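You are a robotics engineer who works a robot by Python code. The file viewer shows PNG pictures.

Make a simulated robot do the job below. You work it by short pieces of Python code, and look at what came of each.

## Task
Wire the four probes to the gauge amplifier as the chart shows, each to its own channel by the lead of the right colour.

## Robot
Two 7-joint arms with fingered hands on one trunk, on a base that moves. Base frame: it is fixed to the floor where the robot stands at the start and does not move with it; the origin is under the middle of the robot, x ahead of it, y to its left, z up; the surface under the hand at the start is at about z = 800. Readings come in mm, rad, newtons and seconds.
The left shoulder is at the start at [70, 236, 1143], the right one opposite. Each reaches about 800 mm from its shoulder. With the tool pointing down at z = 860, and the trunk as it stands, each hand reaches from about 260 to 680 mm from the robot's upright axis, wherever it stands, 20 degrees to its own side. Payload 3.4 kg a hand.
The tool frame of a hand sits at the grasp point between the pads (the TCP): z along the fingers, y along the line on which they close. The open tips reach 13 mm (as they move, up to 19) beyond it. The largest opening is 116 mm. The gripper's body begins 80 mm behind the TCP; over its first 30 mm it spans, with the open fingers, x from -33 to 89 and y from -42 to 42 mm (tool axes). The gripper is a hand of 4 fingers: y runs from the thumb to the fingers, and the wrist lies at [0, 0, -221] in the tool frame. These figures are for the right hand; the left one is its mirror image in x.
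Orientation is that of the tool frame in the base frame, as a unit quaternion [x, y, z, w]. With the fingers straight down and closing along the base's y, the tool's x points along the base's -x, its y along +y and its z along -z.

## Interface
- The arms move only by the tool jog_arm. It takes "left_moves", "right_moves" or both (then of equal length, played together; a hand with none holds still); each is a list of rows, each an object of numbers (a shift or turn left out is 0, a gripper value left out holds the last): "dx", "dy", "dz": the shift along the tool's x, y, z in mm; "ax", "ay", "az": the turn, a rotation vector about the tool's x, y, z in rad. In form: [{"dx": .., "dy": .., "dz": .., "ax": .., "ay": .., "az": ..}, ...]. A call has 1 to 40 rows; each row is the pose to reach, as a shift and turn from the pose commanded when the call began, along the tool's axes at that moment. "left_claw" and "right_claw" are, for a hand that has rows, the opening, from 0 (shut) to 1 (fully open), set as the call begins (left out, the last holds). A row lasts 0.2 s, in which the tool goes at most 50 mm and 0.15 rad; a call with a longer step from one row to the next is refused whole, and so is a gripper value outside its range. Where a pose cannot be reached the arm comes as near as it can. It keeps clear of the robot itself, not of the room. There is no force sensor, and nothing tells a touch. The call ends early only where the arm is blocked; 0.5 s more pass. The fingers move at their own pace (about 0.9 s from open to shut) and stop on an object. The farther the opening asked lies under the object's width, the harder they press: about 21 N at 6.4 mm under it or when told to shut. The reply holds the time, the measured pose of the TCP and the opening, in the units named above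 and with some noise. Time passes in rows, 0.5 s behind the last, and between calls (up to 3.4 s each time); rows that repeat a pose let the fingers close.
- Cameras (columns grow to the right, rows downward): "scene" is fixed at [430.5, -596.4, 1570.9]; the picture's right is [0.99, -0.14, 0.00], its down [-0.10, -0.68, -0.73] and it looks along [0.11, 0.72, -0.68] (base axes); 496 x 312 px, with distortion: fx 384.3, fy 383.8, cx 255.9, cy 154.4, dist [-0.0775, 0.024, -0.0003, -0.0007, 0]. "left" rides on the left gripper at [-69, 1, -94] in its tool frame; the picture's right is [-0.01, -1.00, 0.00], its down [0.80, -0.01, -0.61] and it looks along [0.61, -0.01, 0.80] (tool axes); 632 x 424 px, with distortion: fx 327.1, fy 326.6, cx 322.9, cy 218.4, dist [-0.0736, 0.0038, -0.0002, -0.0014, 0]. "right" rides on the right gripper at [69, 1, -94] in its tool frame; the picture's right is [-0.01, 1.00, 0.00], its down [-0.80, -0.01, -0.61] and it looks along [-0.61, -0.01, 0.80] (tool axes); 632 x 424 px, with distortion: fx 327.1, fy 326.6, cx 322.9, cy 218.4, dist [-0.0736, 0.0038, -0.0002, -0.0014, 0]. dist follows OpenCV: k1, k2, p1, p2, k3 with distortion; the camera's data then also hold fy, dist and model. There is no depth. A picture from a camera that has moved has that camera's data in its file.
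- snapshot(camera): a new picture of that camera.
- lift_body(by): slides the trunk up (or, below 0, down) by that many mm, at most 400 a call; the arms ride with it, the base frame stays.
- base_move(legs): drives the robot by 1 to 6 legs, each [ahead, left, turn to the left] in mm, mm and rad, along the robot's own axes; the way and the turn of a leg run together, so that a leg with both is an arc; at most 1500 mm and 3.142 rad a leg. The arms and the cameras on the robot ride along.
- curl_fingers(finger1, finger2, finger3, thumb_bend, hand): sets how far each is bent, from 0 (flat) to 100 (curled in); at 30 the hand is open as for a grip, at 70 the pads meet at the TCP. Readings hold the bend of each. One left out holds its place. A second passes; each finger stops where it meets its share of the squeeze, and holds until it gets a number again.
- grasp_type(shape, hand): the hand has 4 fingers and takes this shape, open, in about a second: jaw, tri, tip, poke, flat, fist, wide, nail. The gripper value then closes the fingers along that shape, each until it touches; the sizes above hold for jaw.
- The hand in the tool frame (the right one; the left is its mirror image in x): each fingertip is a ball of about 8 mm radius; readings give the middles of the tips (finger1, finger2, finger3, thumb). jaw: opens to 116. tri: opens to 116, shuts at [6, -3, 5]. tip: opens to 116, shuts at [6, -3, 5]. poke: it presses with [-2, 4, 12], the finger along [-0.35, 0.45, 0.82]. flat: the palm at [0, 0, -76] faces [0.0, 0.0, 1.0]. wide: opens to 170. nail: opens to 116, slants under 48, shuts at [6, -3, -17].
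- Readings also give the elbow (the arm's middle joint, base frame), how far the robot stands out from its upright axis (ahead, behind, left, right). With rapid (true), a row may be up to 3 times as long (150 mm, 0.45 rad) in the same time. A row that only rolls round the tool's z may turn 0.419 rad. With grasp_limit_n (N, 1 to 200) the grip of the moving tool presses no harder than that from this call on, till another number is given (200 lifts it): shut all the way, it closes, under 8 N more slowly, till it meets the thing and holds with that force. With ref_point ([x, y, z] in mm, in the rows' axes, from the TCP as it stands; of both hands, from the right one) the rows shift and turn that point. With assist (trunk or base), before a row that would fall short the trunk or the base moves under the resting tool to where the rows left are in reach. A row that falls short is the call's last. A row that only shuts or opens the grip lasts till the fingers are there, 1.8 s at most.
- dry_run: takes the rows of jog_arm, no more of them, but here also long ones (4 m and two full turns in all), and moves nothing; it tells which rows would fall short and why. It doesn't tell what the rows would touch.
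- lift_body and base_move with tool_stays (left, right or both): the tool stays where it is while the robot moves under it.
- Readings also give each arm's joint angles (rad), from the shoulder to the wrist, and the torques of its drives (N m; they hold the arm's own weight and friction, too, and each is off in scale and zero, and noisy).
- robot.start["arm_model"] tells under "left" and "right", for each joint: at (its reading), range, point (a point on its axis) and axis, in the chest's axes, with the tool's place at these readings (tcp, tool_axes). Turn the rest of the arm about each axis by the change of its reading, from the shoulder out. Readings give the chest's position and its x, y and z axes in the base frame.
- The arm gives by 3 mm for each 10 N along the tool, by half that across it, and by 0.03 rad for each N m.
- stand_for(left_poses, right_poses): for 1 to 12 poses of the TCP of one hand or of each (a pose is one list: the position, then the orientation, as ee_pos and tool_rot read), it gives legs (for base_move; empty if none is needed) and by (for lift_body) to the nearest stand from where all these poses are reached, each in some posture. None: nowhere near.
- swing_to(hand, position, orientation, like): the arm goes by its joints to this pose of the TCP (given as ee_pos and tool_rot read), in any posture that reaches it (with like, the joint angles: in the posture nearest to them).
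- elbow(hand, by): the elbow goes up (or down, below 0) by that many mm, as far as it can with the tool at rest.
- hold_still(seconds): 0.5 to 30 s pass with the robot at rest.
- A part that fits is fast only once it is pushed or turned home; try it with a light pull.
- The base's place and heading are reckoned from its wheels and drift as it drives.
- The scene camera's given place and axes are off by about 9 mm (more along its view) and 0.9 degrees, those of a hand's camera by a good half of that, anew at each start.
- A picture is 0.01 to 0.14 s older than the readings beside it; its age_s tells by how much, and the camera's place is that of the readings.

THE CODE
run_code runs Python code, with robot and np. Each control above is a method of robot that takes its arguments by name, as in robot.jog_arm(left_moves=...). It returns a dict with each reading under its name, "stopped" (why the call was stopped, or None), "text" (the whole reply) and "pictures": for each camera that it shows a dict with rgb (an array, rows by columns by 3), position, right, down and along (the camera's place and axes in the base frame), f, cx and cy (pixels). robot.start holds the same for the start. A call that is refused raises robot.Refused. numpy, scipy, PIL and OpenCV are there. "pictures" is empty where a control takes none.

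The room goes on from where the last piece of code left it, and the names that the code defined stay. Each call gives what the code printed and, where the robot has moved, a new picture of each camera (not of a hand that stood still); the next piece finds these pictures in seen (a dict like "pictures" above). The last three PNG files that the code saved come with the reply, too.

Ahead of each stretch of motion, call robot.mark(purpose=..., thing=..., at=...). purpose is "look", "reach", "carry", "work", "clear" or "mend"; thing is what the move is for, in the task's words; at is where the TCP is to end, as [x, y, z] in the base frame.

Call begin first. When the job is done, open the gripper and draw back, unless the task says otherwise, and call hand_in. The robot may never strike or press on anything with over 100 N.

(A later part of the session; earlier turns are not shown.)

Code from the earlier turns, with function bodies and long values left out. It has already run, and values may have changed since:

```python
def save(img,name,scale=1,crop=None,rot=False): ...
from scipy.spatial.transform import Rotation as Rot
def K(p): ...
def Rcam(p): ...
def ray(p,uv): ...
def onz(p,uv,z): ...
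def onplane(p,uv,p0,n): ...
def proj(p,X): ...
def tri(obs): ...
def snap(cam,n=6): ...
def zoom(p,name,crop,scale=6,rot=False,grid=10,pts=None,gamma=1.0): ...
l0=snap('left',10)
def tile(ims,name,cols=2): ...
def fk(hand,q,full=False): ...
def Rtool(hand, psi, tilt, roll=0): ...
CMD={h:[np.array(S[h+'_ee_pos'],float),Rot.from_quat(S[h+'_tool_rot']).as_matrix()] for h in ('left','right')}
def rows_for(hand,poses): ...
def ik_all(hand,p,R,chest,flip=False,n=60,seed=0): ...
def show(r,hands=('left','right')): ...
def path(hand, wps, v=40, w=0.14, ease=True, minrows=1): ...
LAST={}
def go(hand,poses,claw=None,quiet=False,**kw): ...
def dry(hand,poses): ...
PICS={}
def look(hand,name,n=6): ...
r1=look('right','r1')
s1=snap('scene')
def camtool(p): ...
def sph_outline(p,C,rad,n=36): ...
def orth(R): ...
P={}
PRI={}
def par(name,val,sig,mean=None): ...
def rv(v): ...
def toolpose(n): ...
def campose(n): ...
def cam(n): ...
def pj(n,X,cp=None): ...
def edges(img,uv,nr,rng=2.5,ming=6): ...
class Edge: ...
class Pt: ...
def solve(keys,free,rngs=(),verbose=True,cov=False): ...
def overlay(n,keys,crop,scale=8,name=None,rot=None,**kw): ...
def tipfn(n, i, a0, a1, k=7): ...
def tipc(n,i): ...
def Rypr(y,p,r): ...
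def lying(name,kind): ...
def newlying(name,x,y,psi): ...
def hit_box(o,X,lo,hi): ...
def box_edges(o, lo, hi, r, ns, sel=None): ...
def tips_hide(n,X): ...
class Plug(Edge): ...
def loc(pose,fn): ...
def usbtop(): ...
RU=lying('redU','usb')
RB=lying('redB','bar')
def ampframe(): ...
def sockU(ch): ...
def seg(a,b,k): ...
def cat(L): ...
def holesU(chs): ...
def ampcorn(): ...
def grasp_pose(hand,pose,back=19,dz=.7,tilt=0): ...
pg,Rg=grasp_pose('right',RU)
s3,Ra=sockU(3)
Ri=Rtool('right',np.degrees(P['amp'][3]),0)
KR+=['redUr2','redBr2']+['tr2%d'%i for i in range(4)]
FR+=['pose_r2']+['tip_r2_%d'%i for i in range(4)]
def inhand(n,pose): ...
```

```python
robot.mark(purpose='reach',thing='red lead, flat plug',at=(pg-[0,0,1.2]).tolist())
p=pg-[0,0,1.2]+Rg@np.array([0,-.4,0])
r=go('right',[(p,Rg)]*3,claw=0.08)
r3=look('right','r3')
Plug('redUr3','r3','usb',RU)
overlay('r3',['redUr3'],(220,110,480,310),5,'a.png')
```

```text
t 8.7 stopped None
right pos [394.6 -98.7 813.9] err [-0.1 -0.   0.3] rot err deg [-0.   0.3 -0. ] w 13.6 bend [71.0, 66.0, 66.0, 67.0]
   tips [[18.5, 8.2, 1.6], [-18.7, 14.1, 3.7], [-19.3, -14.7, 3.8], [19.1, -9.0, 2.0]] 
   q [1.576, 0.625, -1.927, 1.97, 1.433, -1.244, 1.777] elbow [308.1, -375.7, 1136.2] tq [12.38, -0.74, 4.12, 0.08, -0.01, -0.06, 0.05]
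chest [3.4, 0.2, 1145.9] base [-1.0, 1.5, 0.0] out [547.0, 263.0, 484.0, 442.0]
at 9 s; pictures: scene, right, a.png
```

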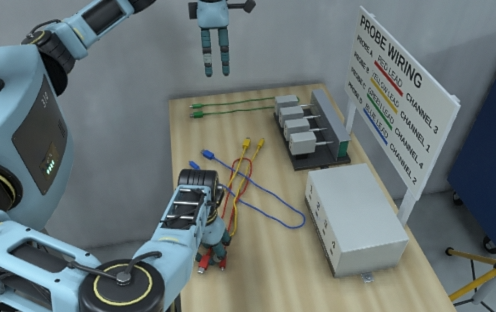

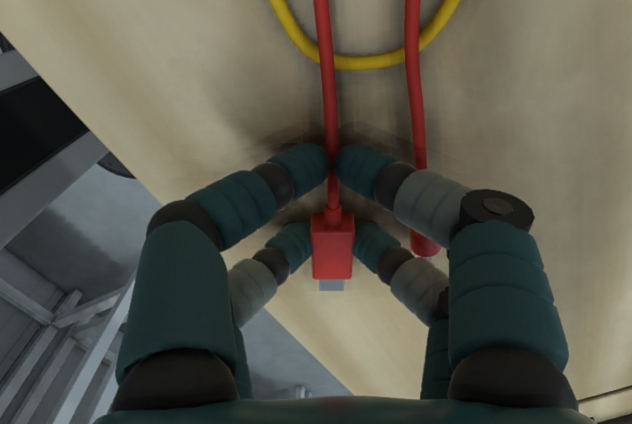

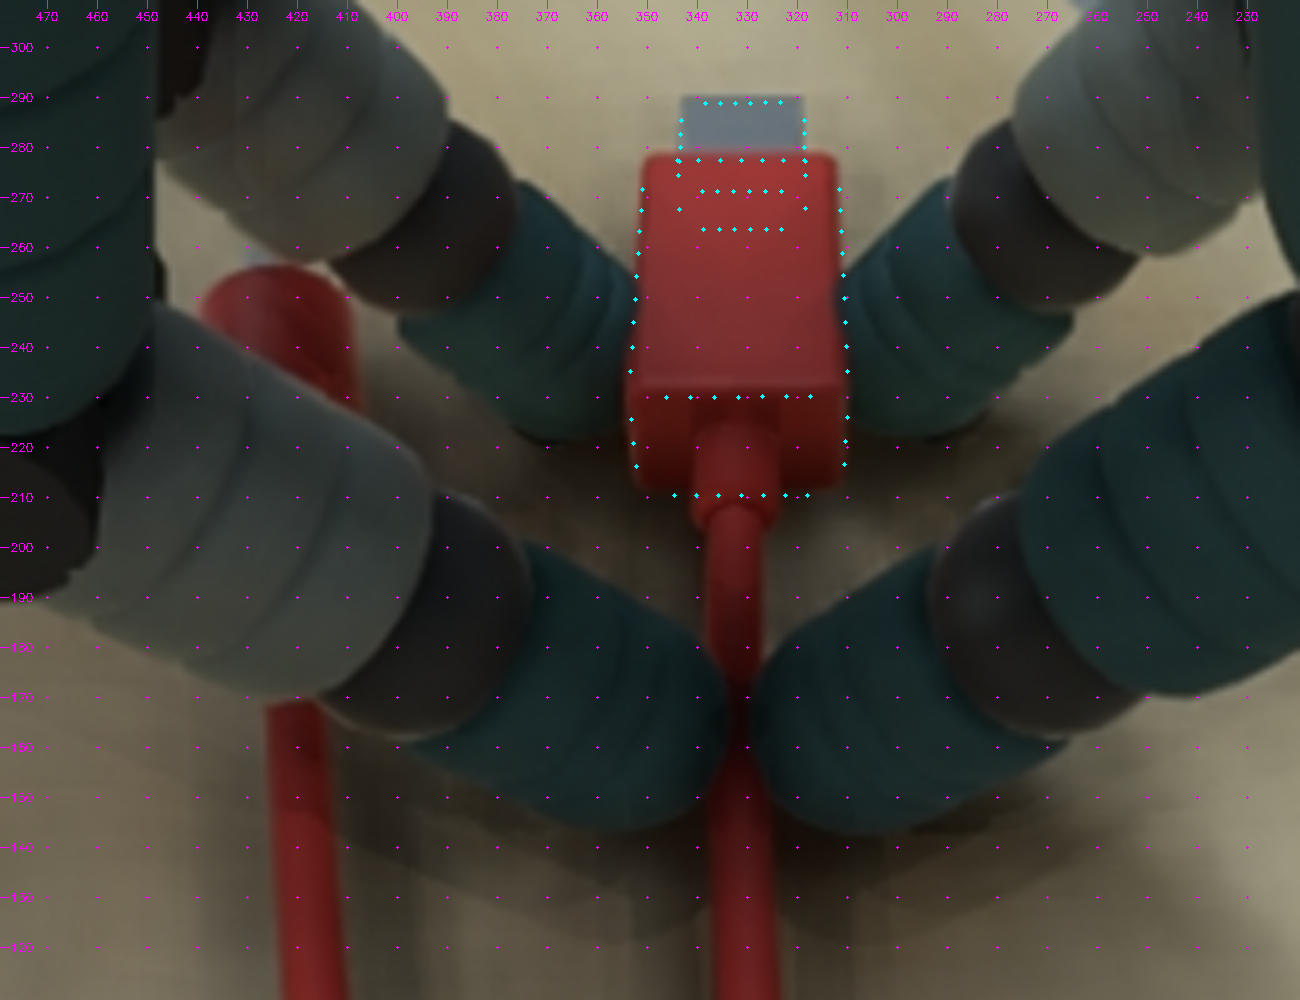

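```python
s3,Ra=sockU(3);PSI=np.degrees(P['amp'][3]);Ri=Rtool('right',PSI,0)
tgt=s3-Ra[:,0]*(38+12+35+70)+[0,0,20]
robot.mark(purpose='carry',thing='red lead, flat plug to channel 3',at=(s3-Ra[:,0]*38+[0,0,7]).tolist())
p0=CMD['right'][0]
ps=[(p0+[0,0,5],Rg),(p0+[0,0,15],Rg)]
save_=CMD['right'];CMD['right']=list(ps[-1]);ps+=path('right',[(p0+[8,0,45],Rtool('right',-100,0)),(p0+[45,-5,62],Rtool('right',-58,0)),(tgt,Ri)],v=25,w=.14);CMD['right']=save_
print(len(ps),tgt)
r=go('right',ps)
r4=look('right','r4')
zoom(r4,'a.png',(0,0,632,424),2.4,rot=True,grid=50)
```

```text
19 [ 505.  -117.2  872.1]
t 13.3 stopped None
right pos [ 504.5 -116.7  871.4] err [-0.5  0.5 -0.7] rot err deg [ 0.  -0.1 -0. ] w 9.6 bend [66.0, 65.0, 65.0, 67.0]
   tips [[18.8, 13.9, 5.2], [-19.3, 14.9, 5.2], [-18.9, -15.1, 4.7], [19.4, -12.1, 5.2]] 
   q [1.621, 0.545, -1.794, 1.566, 1.611, -1.374, -0.618] elbow [319.1, -351.8, 1151.0] tq [15.7, 0.44, 4.66, -0.43, -0.11, -0.1, 0.05]
chest [3.4, 0.5, 1145.3] base [-1.0, 1.5, 0.0] out [553.0, 263.0, 484.0, 424.0]
at 13 s; pictures: scene, right, a.png
```

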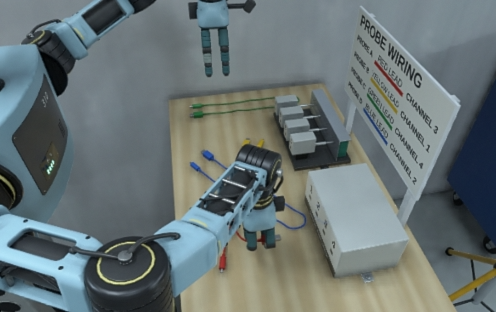

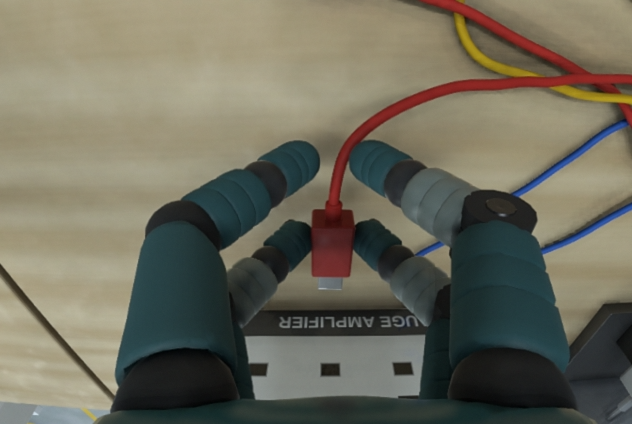

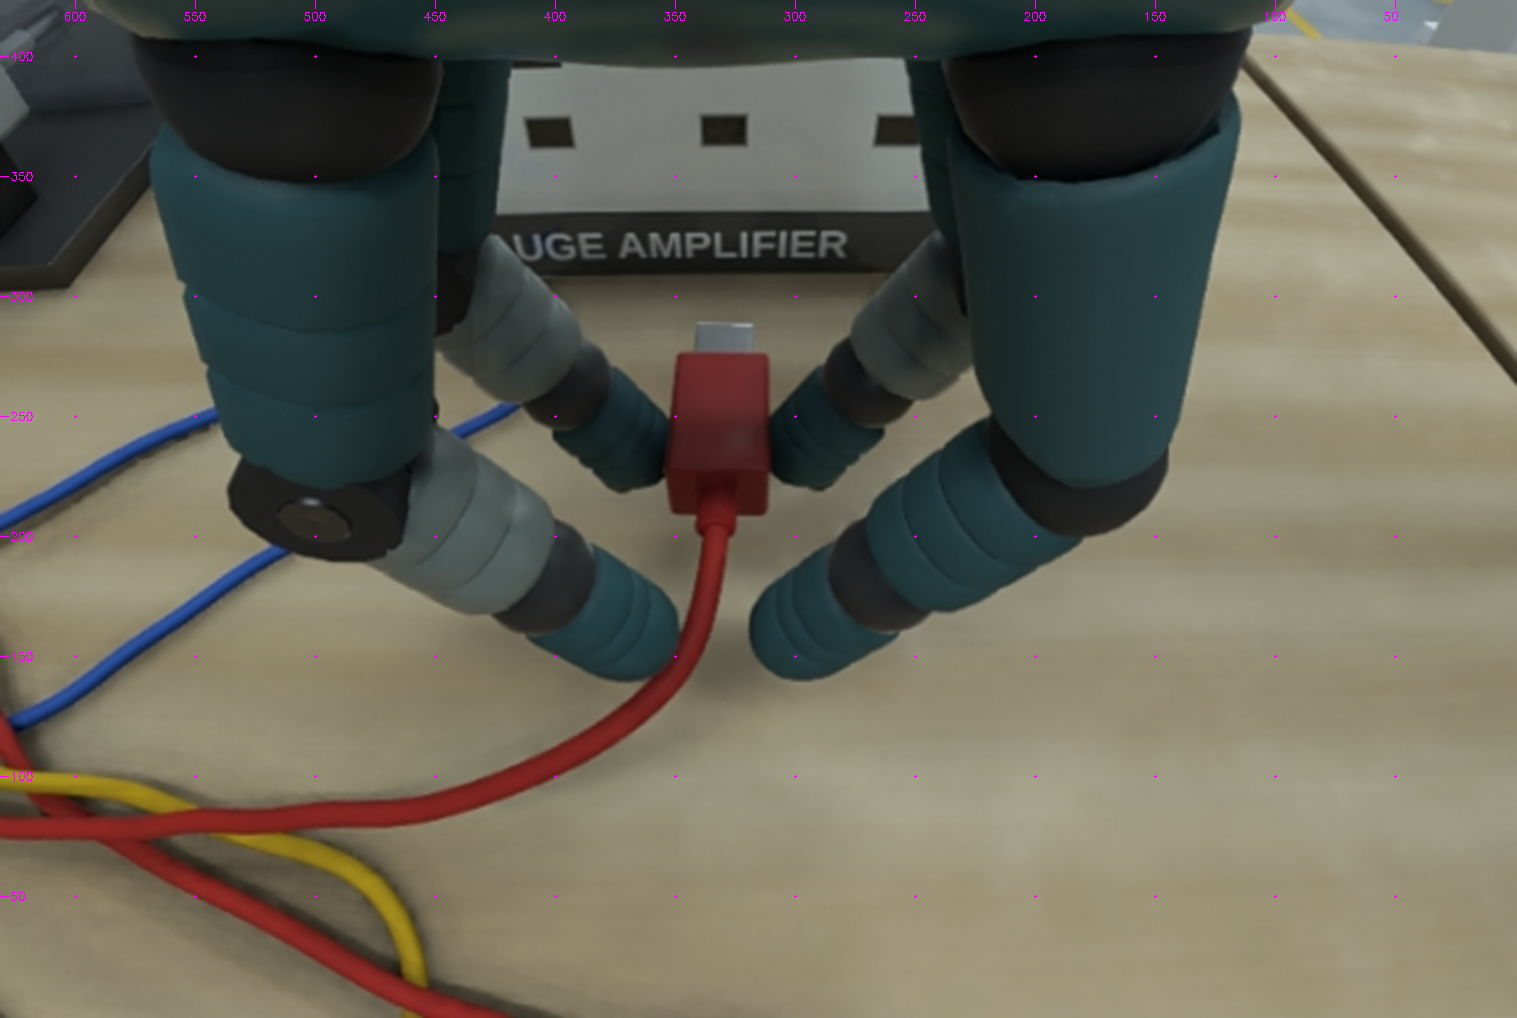

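```python
def HN(h): return np.diag([-1,1,-1.]) if h=='right' else np.diag([1,-1,-1.])
def held(n,name):
    def f():
        t,R=toolpose(n);Rh=R@HN(PICS[n]['hand']);v=P[name];Rp=Rypr(*v[3:]);return t+Rh@(np.array([19,0,-5.])+Rp@np.array([v[0],0,v[2]])+[0,v[1],0]),Rh@Rp
    return f
# held: shoulder ahead of the pinch, side shift, axis height over the pinch, yaw, pitch (nose down +), roll
def newheld(name,a=19.2,y=0,z=-1.4,sig=(1,.7,.6,.05,.08,.03)): par(name,[a,y,z,0,0,0],sig)
newheld('h_r4');Plug('h_r4','r4','usb',held('r4','h_r4'))
PRI['ampd'][0][2]=8;P['ampd'][2]=8
Pt('amph_r4','r4',lambda:np.array([sockU(c)[0] for c in (2,3)]),[(402.3,368.3),(329.7,369.2)],.5)
solve(KR+['ampc_r0','amph_r0','amph_r4'],FR+['amp','ampd','pose_r4'],verbose=False)
Edge('hole_r4','r4',holesU([2,3]));Edge('hole_r0','r0',holesU([1,2,3,4]))
KR+=['ampc_r0','hole_r0','hole_r4','h_r4'];FR+=['amp','ampd','pose_r4','h_r4']
def quietprint(ks):
    for k in ks: print(k,np.round(P[k],3).tolist())
solve(KR,FR,(2.5,1.5),verbose=False);quietprint(['cam_right','table','usb','amp','ampd','pose_r4','h_r4'])
overlay('r4',['hole_r4','h_r4'],(240,195,425,390),6,'a.png')
zoom(r4,'b.png',(305,350,355,390),20,rot=True,grid=5,gamma=.5)
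```

```text
cam_right [5.804, -3.952, -8.425, -0.002, 0.001, 0.0]
table [801.161]
usb [28.771, 17.755, 13.929, 13.1, 11.915, 4.99, 0.968]
amp [654.679, -81.444, 855.962, 0.057]
ampd [52.337, 13.53, 9.391, 114.31, 53.711, 150.886]
pose_r4 [-0.114, 0.018, -0.415, -0.001, 0.001, 0.0]
h_r4 [18.435, 0.002, -1.748, -0.027, -0.026, 0.003]
at 13 s; pictures: a.png, b.png
```

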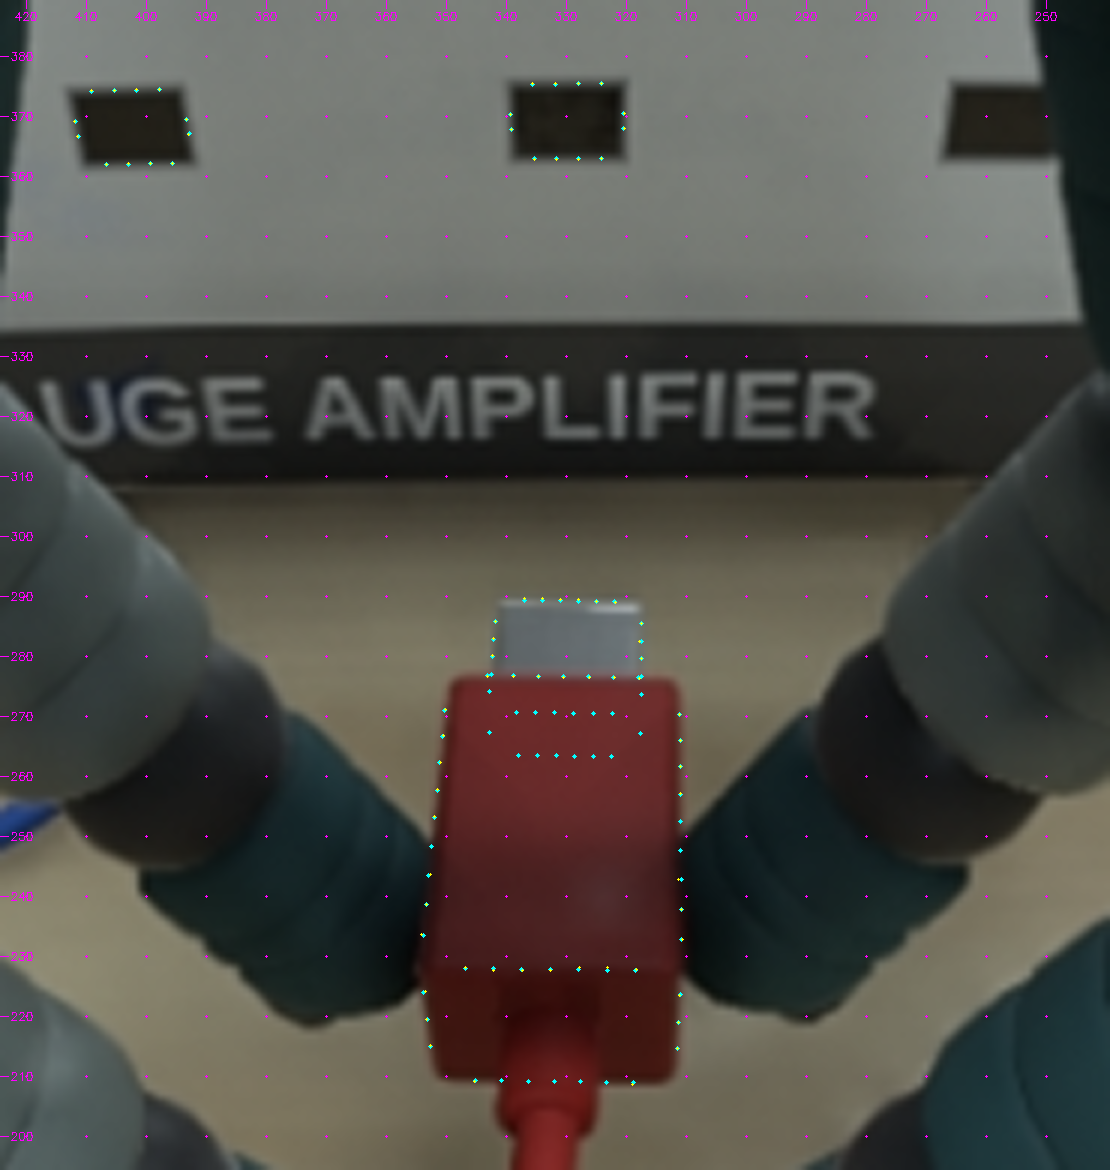

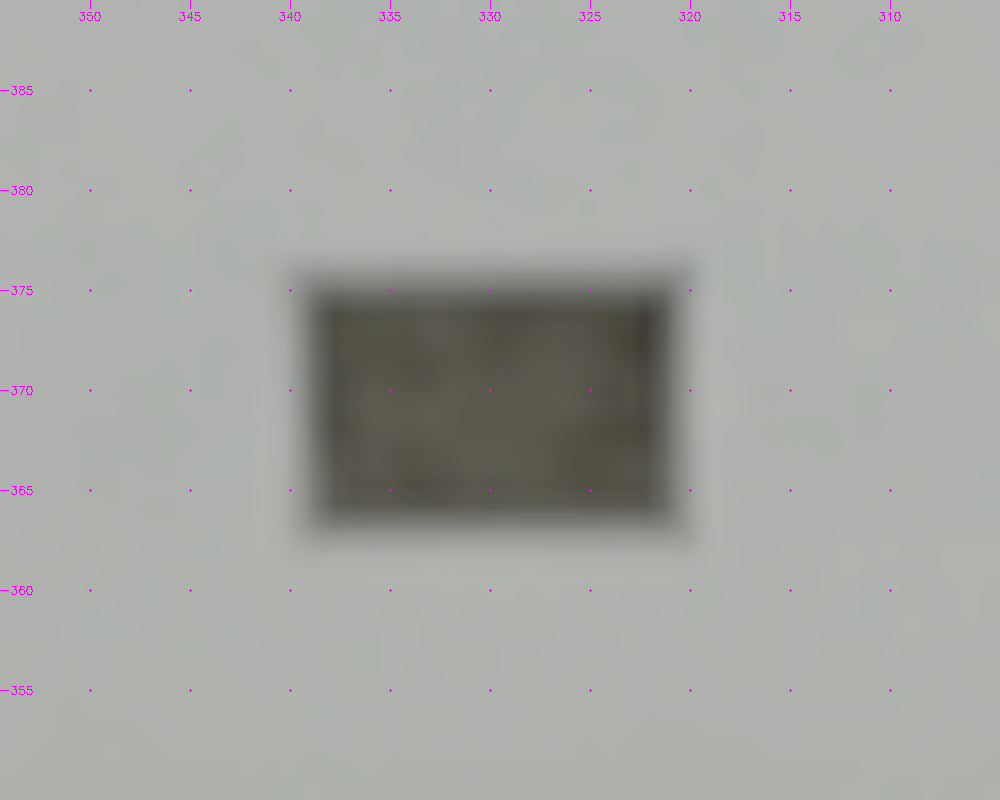

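```python
PRI['usb'][0][5]=7.8;PRI['usb'][1][5]=.6;P['usb'][5]=7.8;P['usb'][3]=11.2
print(l0['tips'])
cs=[(131,175),(164,255),(488,255),(520,177)]
for i in range(4): Edge('tl0%d'%i,'l0',tipfn('l0',i,5,95));Pt('cl0%d'%i,'l0',tipc('l0',i),cs[i],1.5)
solve(['cl0%d'%i for i in range(4)],['cam_left'])
TL=['tl0%d'%i for i in range(4)];TLP=['tip_l0_%d'%i for i in range(4)]
solve(TL,['cam_left']+TLP,(3,2),verbose=False)
def init_lying(name,kind,n,rear,tip,z=807):
    a=onz(cam(n),rear,z);b=onz(cam(n),tip,z);d=(b-a)/np.linalg.norm(b-a);c=(a+b)/2+d*10
    newlying(name,c[0],c[1],np.degrees(np.arctan2(d[1],d[0])));return lying(name,kind)
Pt('q1','l0',loc(RU,usbtop),[(565,108),(556,118),(579,116.5),(570,127)],.7)
solve(TL+['q1'],['cam_left','pose_l0']+TLP,verbose=False)
LY={'redU':RU,'redB':RB}
LY['grnU']=init_lying('grnU','usb','l0',(154.5,99),(164,129.5));LY['grnB']=init_lying('grnB','bar','l0',(120,102),(130.5,129.5))
LY['bluU']=init_lying('bluU','usb','l0',(315,83),(292.5,104.5));LY['bluB']=init_lying('bluB','bar','l0',(346,115),(322,131.5))
LY['yelU']=init_lying('yelU','usb','r0',(599,122),(619.5,133));LY['yelB']=init_lying('yelB','bar','r0',(585,148.5),(600,160))
PRI['bar'][0][2:4]=[9,5];PRI['bar'][1][2:4]=[.3,.2];P['bar'][2:4]=[9,5]
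new=[]
for k,n in [('grnU','l0'),('grnB','l0'),('bluU','l0'),('bluB','l0'),('yelU','r0'),('yelB','r0')]:
    Plug(k+n,n,'usb' if k[3]=='U' else 'bar',LY[k]);solve([k+n],[k],(3,2),verbose=False);new.append(k+n)
for k,n in [('redU','l0'),('redB','l0'),('bluU','r0')]: Plug(k+n,n,'usb' if k[3]=='U' else 'bar',LY[k]);new.append(k+n)
KR+=new+TL;FR+=['grnU','grnB','bluU','bluB','yelU','yelB','cam_left','pose_l0']+TLP
import time;t0=time.time()
solve(KR,FR,(2.5,1.5),verbose=False);print(time.time()-t0);quietprint(['cam_right','cam_left','table','usb','bar','amp','ampd','h_r4','grnU','grnB','bluU','bluB','yelU','yelB'])
tile([overlay('l0',['grnUl0','grnBl0'],(100,80,190,145),8,rot=False),overlay('l0',['bluUl0','bluBl0'],(280,65,370,140),8,rot=False),overlay('l0',['redUl0','redBl0'],(540,70,610,135),8,rot=False),overlay('r0',['yelUr0','yelBr0'],(570,110,632,175),8)],'a.png')
overlay('l0',TL,(90,140,560,280),3,'b.png')
```

```text
[[-18.7  66.4   5.1]
 [ 19.3  66.1   5.1]
 [ 19.1 -65.5   5. ]
 [-19.3 -66.1   5.3]]
{'cl00': (2, 0.59), 'cl01': (2, 0.51), 'cl02': (2, 1.79), 'cl03': (2, 1.02)}
  cam_left [-3.903, 0.919, 4.102, 0.001, -0.001, 0.003] +- [0.803, 1.174, 0.696, 0.007, 0.007, 0.004]
59.854694843292236
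cam_right [5.753, -3.588, -7.965, -0.003, -0.001, -0.0]
cam_left [-4.921, 1.814, 1.326, 0.005, 0.004, 0.002]
table [801.633]
usb [28.938, 17.69, 13.438, 11.085, 11.681, 8.042, 0.875]
bar [29.813, 13.515, 8.394, 4.314, 0.792]
amp [653.734, -81.812, 856.368, 0.06]
ampd [52.111, 13.463, 9.34, 113.891, 53.515, 150.41]
h_r4 [18.494, 0.045, -1.582, -0.03, -0.021, -0.002]
grnU [371.923, 420.64, -3.056, 0.006, -0.004, -0.002]
grnB [368.226, 468.593, -3.074, -0.0, 0.001, -0.0]
bluU [400.346, 238.773, 2.335, 0.022, 0.002, -0.002]
bluB [359.999, 201.532, 2.255, 0.004, -0.002, -0.0]
yelU [529.202, 276.259, 1.25, -0.002, 0.003, -0.001]
yelB [572.954, 270.691, 1.103, -0.003, 0.002, -0.0]
at 13 s; pictures: a.png, b.png
```

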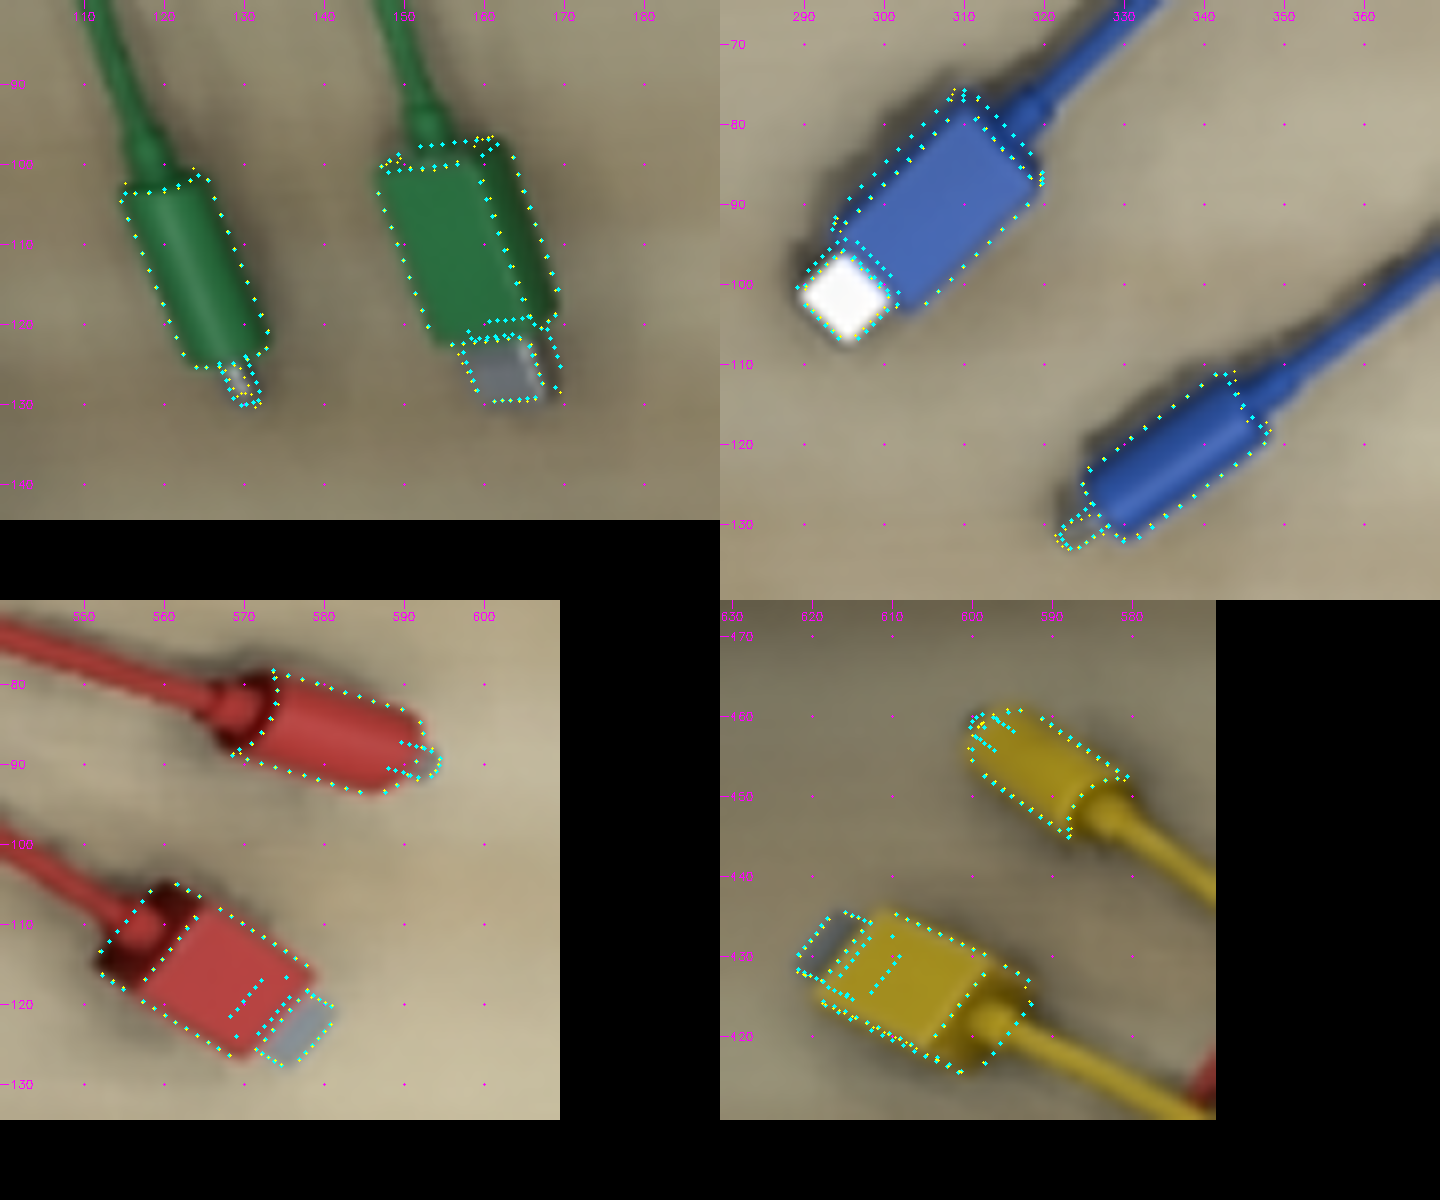

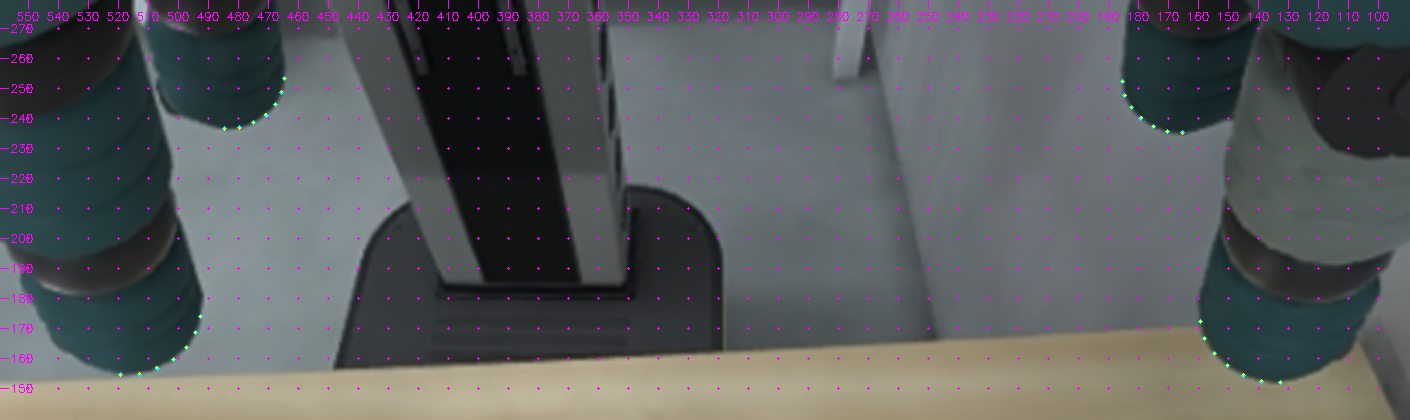

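```python
robot.mark(purpose='carry',thing='red lead, flat plug to channel 3',at=(CMD['right'][0]+[70,0,0]).tolist())
def base(legs,**kw):
    b0=LAST['r']['robot x, y, heading'];r=robot.base_move(legs=legs,**kw);b1=r['robot x, y, heading']
    Rz=rv([0,0,b1[2]-b0[2]])
    for h in CMD:
        if kw.get('tool_stays') in (h,'both'): continue
        CMD[h]=[Rz@(CMD[h][0]-[b0[0],b0[1],0])+[b1[0],b1[1],0],Rz@CMD[h][1]]
    LAST['r']=r;show(r);return r
r=base([[70,0,0]])
par('st1',np.zeros(6),[4,4,.5,.002,.002,.008])
r5=look('right','r5');r5['st']='st1'
newheld('h_r5');P['h_r5']=P['h_r4'].copy();Plug('h_r5','r5','usb',held('r5','h_r5'));Edge('hole_r5','r5',holesU([3]))
overlay('r5',['hole_r5','h_r5'],(200,195,465,410),5,'a.png')
```

```text
t 15.2 stopped None
left pos [ 522.7  208.  1132. ] err [-2.9  1.8  0. ] rot err deg [0.  0.  0.1] w 115.9 bend [30.0, 30.0, 30.0, 30.0]
   tips [[-18.7, 66.4, 5.1], [19.3, 66.1, 5.1], [19.1, -65.5, 5.0], [-19.3, -66.1, 5.3]] 
   q [1.897, 0.799, -1.337, 1.656, -1.281, 2.005, -0.623] elbow [338.4, 415.8, 1219.4] tq [11.2, -1.25, 5.11, -0.3, 0.09, -0.08, 0.06]
right pos [ 576.4 -117.6  870.4] err [-2.7  1.6 -1.7] rot err deg [-0.2 -0.  -0. ] w 9.6 bend [67.0, 65.0, 65.0, 67.0]
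   tips [[19.0, 12.5, 4.3], [-19.3, 14.9, 5.2], [-18.9, -15.1, 4.7], [19.4, -12.1, 5.2]] 
   q [1.621, 0.546, -1.794, 1.566, 1.611, -1.374, -0.618] elbow [387.4, -355.7, 1149.5] tq [14.49, -0.67, 5.13, -0.69, 0.04, -0.05, 0.0]
chest [74.6, -0.7, 1146.2] base [73.3, 0.5, -0.002] out [553.0, 263.0, 484.0, 424.0]
at 15 s; pictures: scene, right, left, a.png
```

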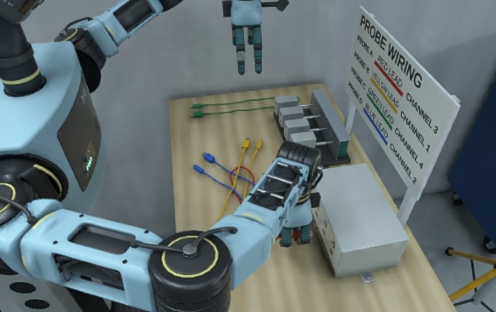

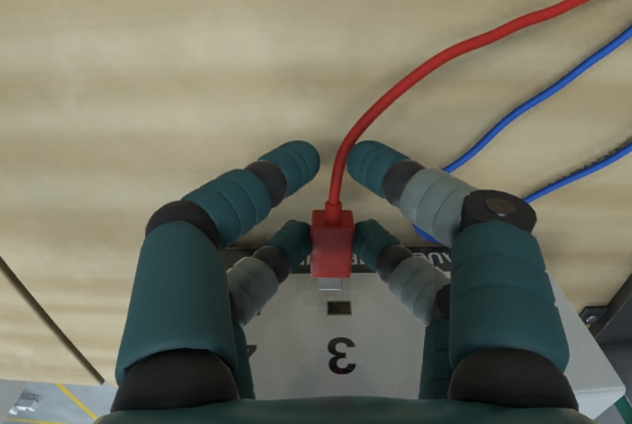

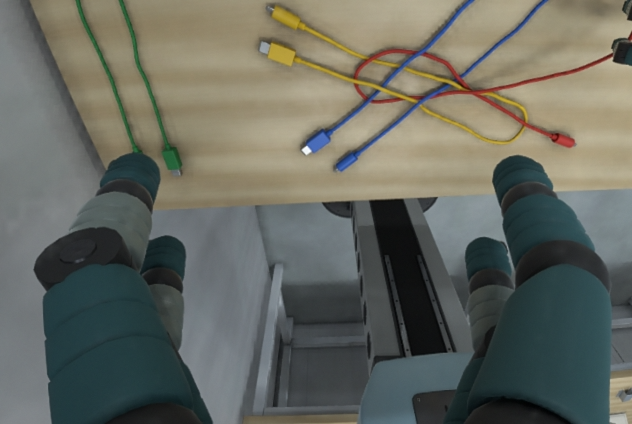

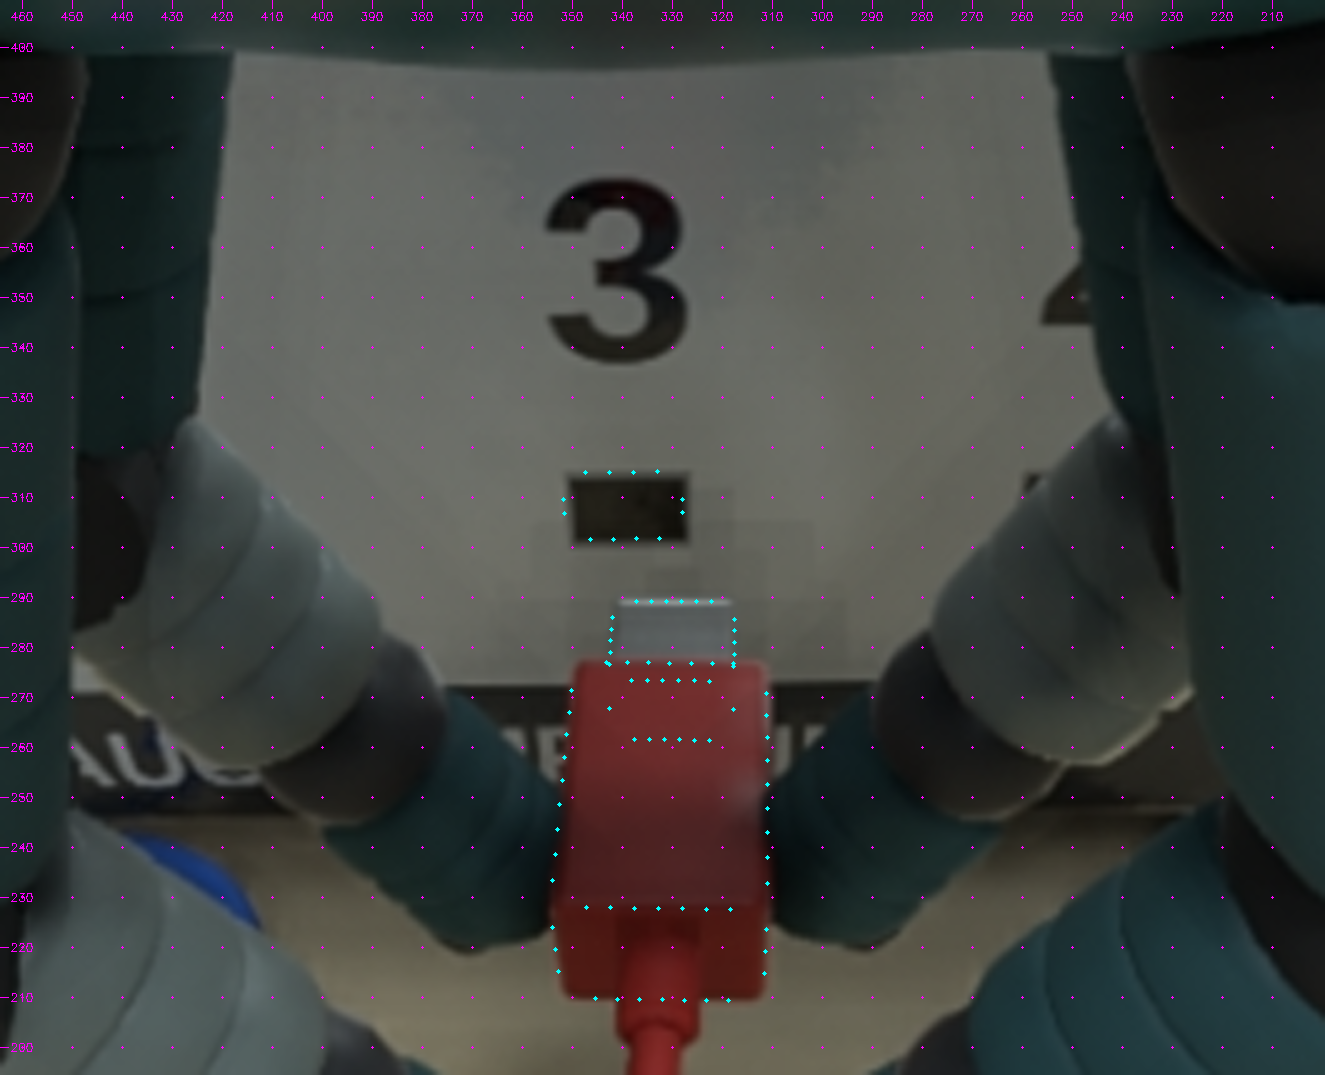

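```python
CMD['right'][0]=np.array([576.8,-118.2,872.1]);CMD['left'][0]=np.array([522.9,207.5,1132.0])
def ampline(z,y0,y1,k=8):
    def fn(o):
        t,R=ampframe();zz=(P['table'][0]-t[2]) if z=='bot' else P['band'][0];X,T=seg([0,y0,zz],[0,y1,zz],k);return t+X@R.T,T@R.T
    return fn
par('band',[-30],[5])
Edge('bot_r4','r4',ampline('bot',-65,10),1);Edge('band_r4','r4',ampline('band',-80,25));Edge('band_r0','r0',ampline('band',-105,105,12))
Pt('bq','r4',lambda:ampline('band',-27,-25,1)(None)[0],[(330,335.3)],1);solve(['bq'],['band'])
Edge('band_r5a','r5',ampline('band',-8,-1,3));Edge('band_r5b','r5',ampline('band',-52,-45,3))
KA=['ampc_r0','hole_r0','hole_r4','hole_r5','bot_r4','band_r4','band_r0','band_r5a','band_r5b']
solve(KA,['amp','ampd','band','pose_r0','pose_r4','pose_r5','st1'],(3,1.5),verbose=2)
solve(['h_r5'],['h_r5'],(2,1.5))
def rel(n,sock,kind):
    t,R=held(n,'h_'+n)();l=P['usb'][3] if kind=='usb' else P['bar'][2];s,Rs=sock
    print('tip in socket axes',np.round(Rs.T@(t+R[:,0]*l-s),2).tolist(),'shoulder',np.round(Rs.T@(t-s),2).tolist(),'yaw,pitch,roll',np.degrees(Rot.from_matrix(Rs.T@R).as_euler('ZYX')))
def aim(n,sock,kind,gap,rotgain=1.0,off=(0,0)):
    # commanded pose that puts the plug's tip `gap` before the mouth, from picture n
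    p=PICS[n];t,R=held(n,'h_'+n)();tt,Rt=toolpose(n);l=P['usb'][3] if kind=='usb' else P['bar'][2];s,Rs=sock
    e=Rot.from_matrix(Rs@R.T).as_rotvec()
    if kind=='bar': e=np.cross(R[:,0],Rs[:,0])
    D=rv(e*rotgain);tip=t+R[:,0]*l;want=s+Rs@np.array([-gap,off[0],off[1]])
    new=want-D@(tip-tt);return p['cmd'][0]+(new-tt),D@p['cmd'][1]
r5['cmd'][0]=CMD['right'][0].copy()
rel('r5',sockU(3),'usb');print(aim('r5',sockU(3),'usb',4))
```

```text
{'bq': (2, 0.34)}
  band [-27.805] +- [0.875]
{'ampc_r0': (12, 0.57), 'hole_r0': (48, 0.1), 'hole_r4': (24, 0.14), 'hole_r5': (12, 0.14), 'bot_r4': (8, 0.08), 'band_r4': (8, 0.22), 'band_r0': (12, 0.22), 'band_r5a': (3, 0.09), 'band_r5b': (3, 0.23)}
  amp [656.265, -81.734, 854.451, 0.06] +- [0.81, 0.551, 0.299, 0.003]
  ampd [52.551, 13.564, 9.385, 114.606, 53.874, 151.547] +- [0.175, 0.176, 0.147, 0.529, 0.93, 1.869]
  band [-27.511] +- [0.162]
  pose_r0 [0.061, 0.305, 0.233, 0.003, 0.0, 0.001] +- [0.469, 0.454, 0.483, 0.002, 0.002, 0.002]
  pose_r4 [-0.063, -0.313, -0.819, -0.002, 0.002, -0.0] +- [0.468, 0.452, 0.417, 0.002, 0.002, 0.002]
  pose_r5 [0.005, 0.01, 0.264, 0.0, 0.0, -0.0] +- [0.497, 0.496, 0.469, 0.002, 0.002, 0.002]
  st1 [0.318, 0.629, 0.264, -0.001, -0.0, -0.002] +- [1.638, 1.152, 0.469, 0.002, 0.002, 0.006]
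{'h_r5': (48, 0.47)}
  h_r5 [18.5, -0.011, -1.255, -0.023, -0.02, 0.008] +- [0.336, 0.059, 0.375, 0.004, 0.005, 0.013]
tip in socket axes [-33.48, -5.2, 10.99] shoulder [-44.56, -4.89, 10.76] yaw,pitch,roll [-1.6 -1.2  0.2]
(array([ 606.1, -112.6,  862.1]), array([[-1. , -0.1, -0. ],
       [-0.1,  1. , -0. ],
       [ 0. , -0. , -1. ]]))
at 15 s; pictures: none, as the robot has not moved
```

```python
p,R=aim('r5',sockU(3),'usb',5)
robot.mark(purpose='carry',thing='red lead, flat plug to channel 3',at=p.tolist())
r=go('right',path('right',[(p-Ra[:,0]*8,R),(p,R)],v=10))
def fitU(n,prev,ch,st,extra=()):
    PICS[n]['st']=st;newheld('h_'+n);P['h_'+n]=P['h_'+prev].copy();PRI['h_'+n][0][:3]=P['h_'+prev][:3];PRI['h_'+n][1][:3]=[.6,.5,.3]
    Plug('h_'+n,n,'usb',held(n,'h_'+n));solve(['h_'+n],['h_'+n],(2.5,1.5))
r6=look('right','r6');fitU('r6','r5',3,'st1')
Edge('hole_r6','r6',holesU([3]))
overlay('r6',['hole_r6','h_r6'],(280,200,385,360),8,'a.png')
```

```text
t 17.1 stopped None
right pos [ 603.7 -111.1  861.4] err [-1.4  1.5 -0.7] rot err deg [ 0.1 -0.  -0.1] w 9.7 bend [67.0, 66.0, 65.0, 67.0]
   tips [[19.0, 12.5, 4.3], [-19.3, 14.4, 5.4], [-19.3, -13.2, 5.0], [19.4, -12.1, 5.2]] 
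   q [1.58, 0.445, -1.777, 1.363, 1.63, -1.386, -0.745] elbow [399.3, -329.4, 1140.7] tq [15.81, 0.32, 4.52, -0.85, -0.15, -0.05, 0.06]
chest [74.8, -0.6, 1146.2] base [73.3, 0.5, -0.002] out [588.0, 263.0, 484.0, 399.0]
{'h_r6': (47, 0.4)}
  h_r6 [18.485, -0.189, -1.13, -0.027, -0.035, -0.003] +- [0.219, 0.061, 0.245, 0.004, 0.005, 0.014]
at 17 s; pictures: scene, right, a.png
```

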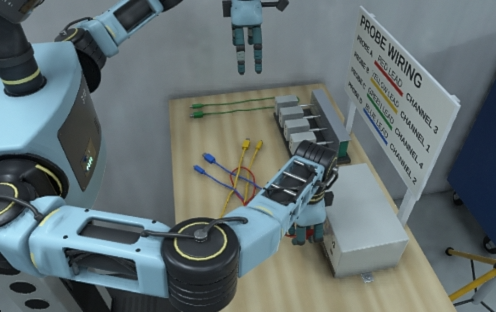

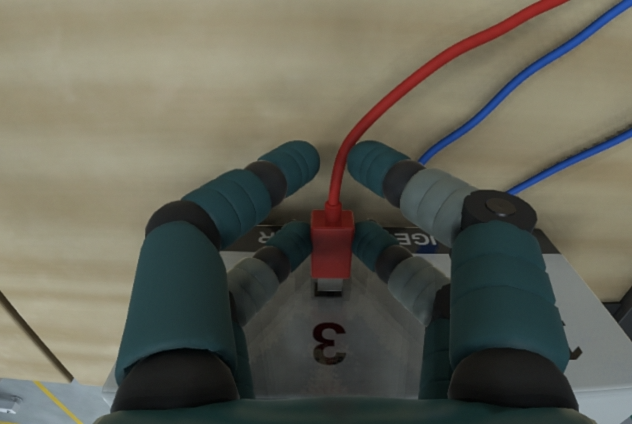

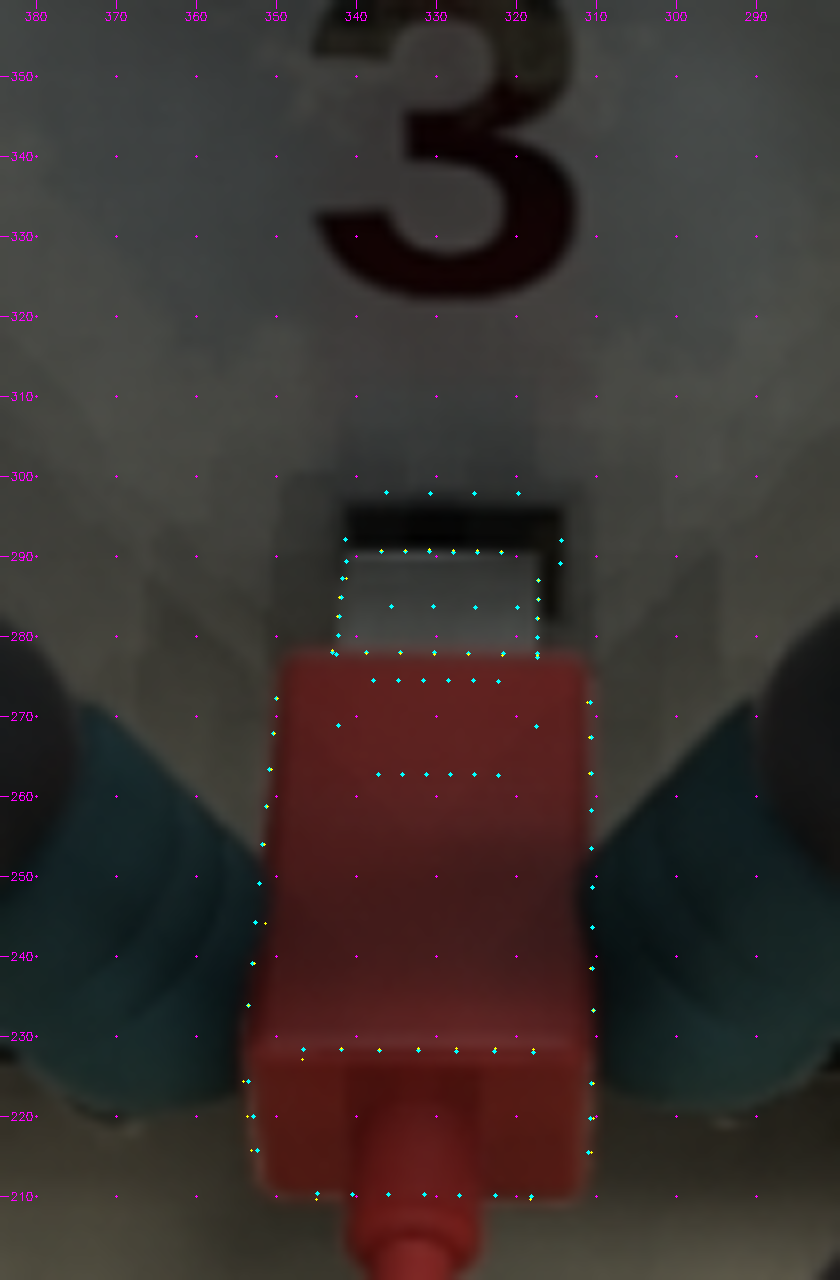

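```python
def holeTop(ch):
    def fn(o):
        t,R=ampframe();pit,w,h=P['ampd'][:3];y=(2.5-ch)*pit
        L=[seg([0,y-w*.4,h/2],[0,y+w*.4,h/2],6)]+[seg([0,y+s*w/2,h/2-2.4],[0,y+s*w/2,h/2-.9],2) for s in (-1,1)]
        X,T=cat(L);return t+X@R.T,T@R.T
    return fn
Edge('hole_r6','r6',holeTop(3))
solve(['hole_r6'],['pose_r6'],(3,),verbose=False)
KA2=KA+['hole_r6']
solve(KA2,['amp','ampd','band','pose_r0','pose_r4','pose_r5','pose_r6','st1'],(1.5,),verbose=2)
rel('r6',sockU(3),'usb');print(aim('r6',sockU(3),'usb',4)[0],CMD['right'][0])
overlay('r6',['hole_r6','h_r6'],(305,265,355,305),20,'a.png',gamma=.6,grid=5)
```

```text
{'ampc_r0': (12, 0.57), 'hole_r0': (48, 0.1), 'hole_r4': (24, 0.14), 'hole_r5': (12, 0.14), 'bot_r4': (8, 0.09), 'band_r4': (8, 0.23), 'band_r0': (12, 0.21), 'band_r5a': (3, 0.09), 'band_r5b': (3, 0.27), 'hole_r6': (10, 0.15)}
  amp [656.235, -81.737, 854.448, 0.06] +- [0.808, 0.551, 0.299, 0.003]
  ampd [52.548, 13.583, 9.37, 114.6, 53.879, 151.53] +- [0.174, 0.151, 0.146, 0.528, 0.93, 1.868]
  band [-27.487] +- [0.16]
  pose_r0 [0.055, 0.305, 0.225, 0.003, 0.0, 0.001] +- [0.469, 0.454, 0.483, 0.002, 0.002, 0.002]
  pose_r4 [-0.063, -0.313, -0.832, -0.002, 0.002, -0.0] +- [0.468, 0.452, 0.416, 0.002, 0.002, 0.002]
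  pose_r5 [-0.182, -0.039, 0.063, 0.0, 0.001, -0.0] +- [0.45, 0.381, 0.407, 0.002, 0.002, 0.002]
  pose_r6 [0.192, 0.049, 0.201, -0.0, -0.0, 0.0] +- [0.45, 0.381, 0.427, 0.002, 0.002, 0.002]
  st1 [0.689, 0.624, 0.265, -0.001, -0.0, -0.002] +- [1.557, 1.093, 0.466, 0.002, 0.002, 0.006]
tip in socket axes [-5.21, 0.64, 1.54] shoulder [-16.29, 0.7, 1.37] yaw,pitch,roll [-0.3 -0.9 -0.3]
[ 606.5 -113.5  861.3] [ 605.1 -112.6  862.1]
at 17 s; pictures: a.png
```

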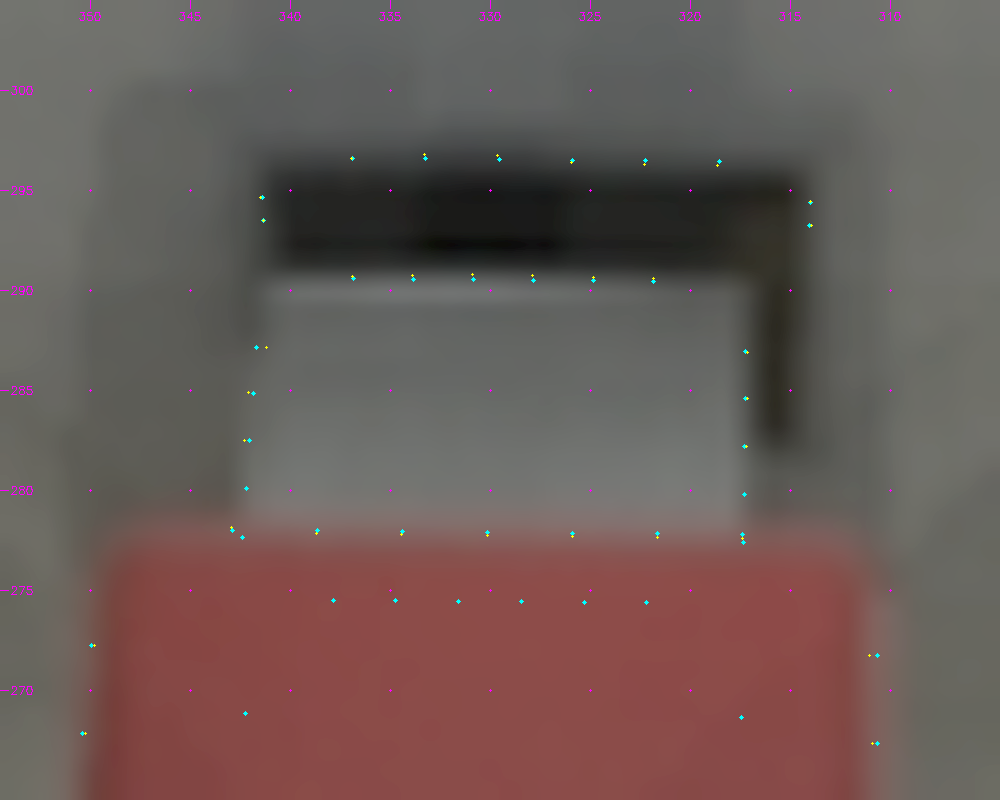

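```python
robot.mark(purpose='work',thing='red lead, flat plug into channel 3',at=aim('r6',sockU(3),'usb',-11)[0].tolist())
r=go('right',[aim('r6',sockU(3),'usb',g,off=(0,.15)) for g in (4,3,1.5,0,-1.5,-3)])
r7=look('right','r7');fitU('r7','r6',3,'st1')
rel('r7',sockU(3),'usb')
Edge('hole_r7','r7',holeTop(3))
overlay('r7',['hole_r7','h_r7'],(280,200,385,340),8,'a.png',gamma=.6)
```

```text
t 19.2 stopped None
right pos [ 610.  -110.6  860.3] err [-3.5  2.5 -1.1] rot err deg [-0.1  0.   0.2] w 9.6 bend [67.0, 66.0, 66.0, 67.0]
   tips [[19.0, 12.5, 4.3], [-19.3, 14.4, 5.4], [-19.3, -13.2, 5.0], [19.4, -12.1, 5.2]] 
   q [1.567, 0.419, -1.77, 1.297, 1.649, -1.401, -0.798] elbow [402.4, -321.3, 1140.4] tq [17.99, -0.06, 4.83, -1.87, -0.98, 0.48, 0.05]
chest [73.5, 0.8, 1145.2] base [73.3, 0.5, -0.002] out [598.0, 263.0, 484.0, 392.0]
{'h_r7': (38, 0.45)}
  h_r7 [17.971, -0.106, -0.975, -0.029, -0.043, 0.012] +- [0.217, 0.064, 0.249, 0.004, 0.005, 0.016]
tip in socket axes [0.3, 1.35, -0.16] shoulder [-10.79, 1.29, -0.24] yaw,pitch,roll [ 0.3 -0.4  0.7]
at 19 s; pictures: scene, right, a.png
```

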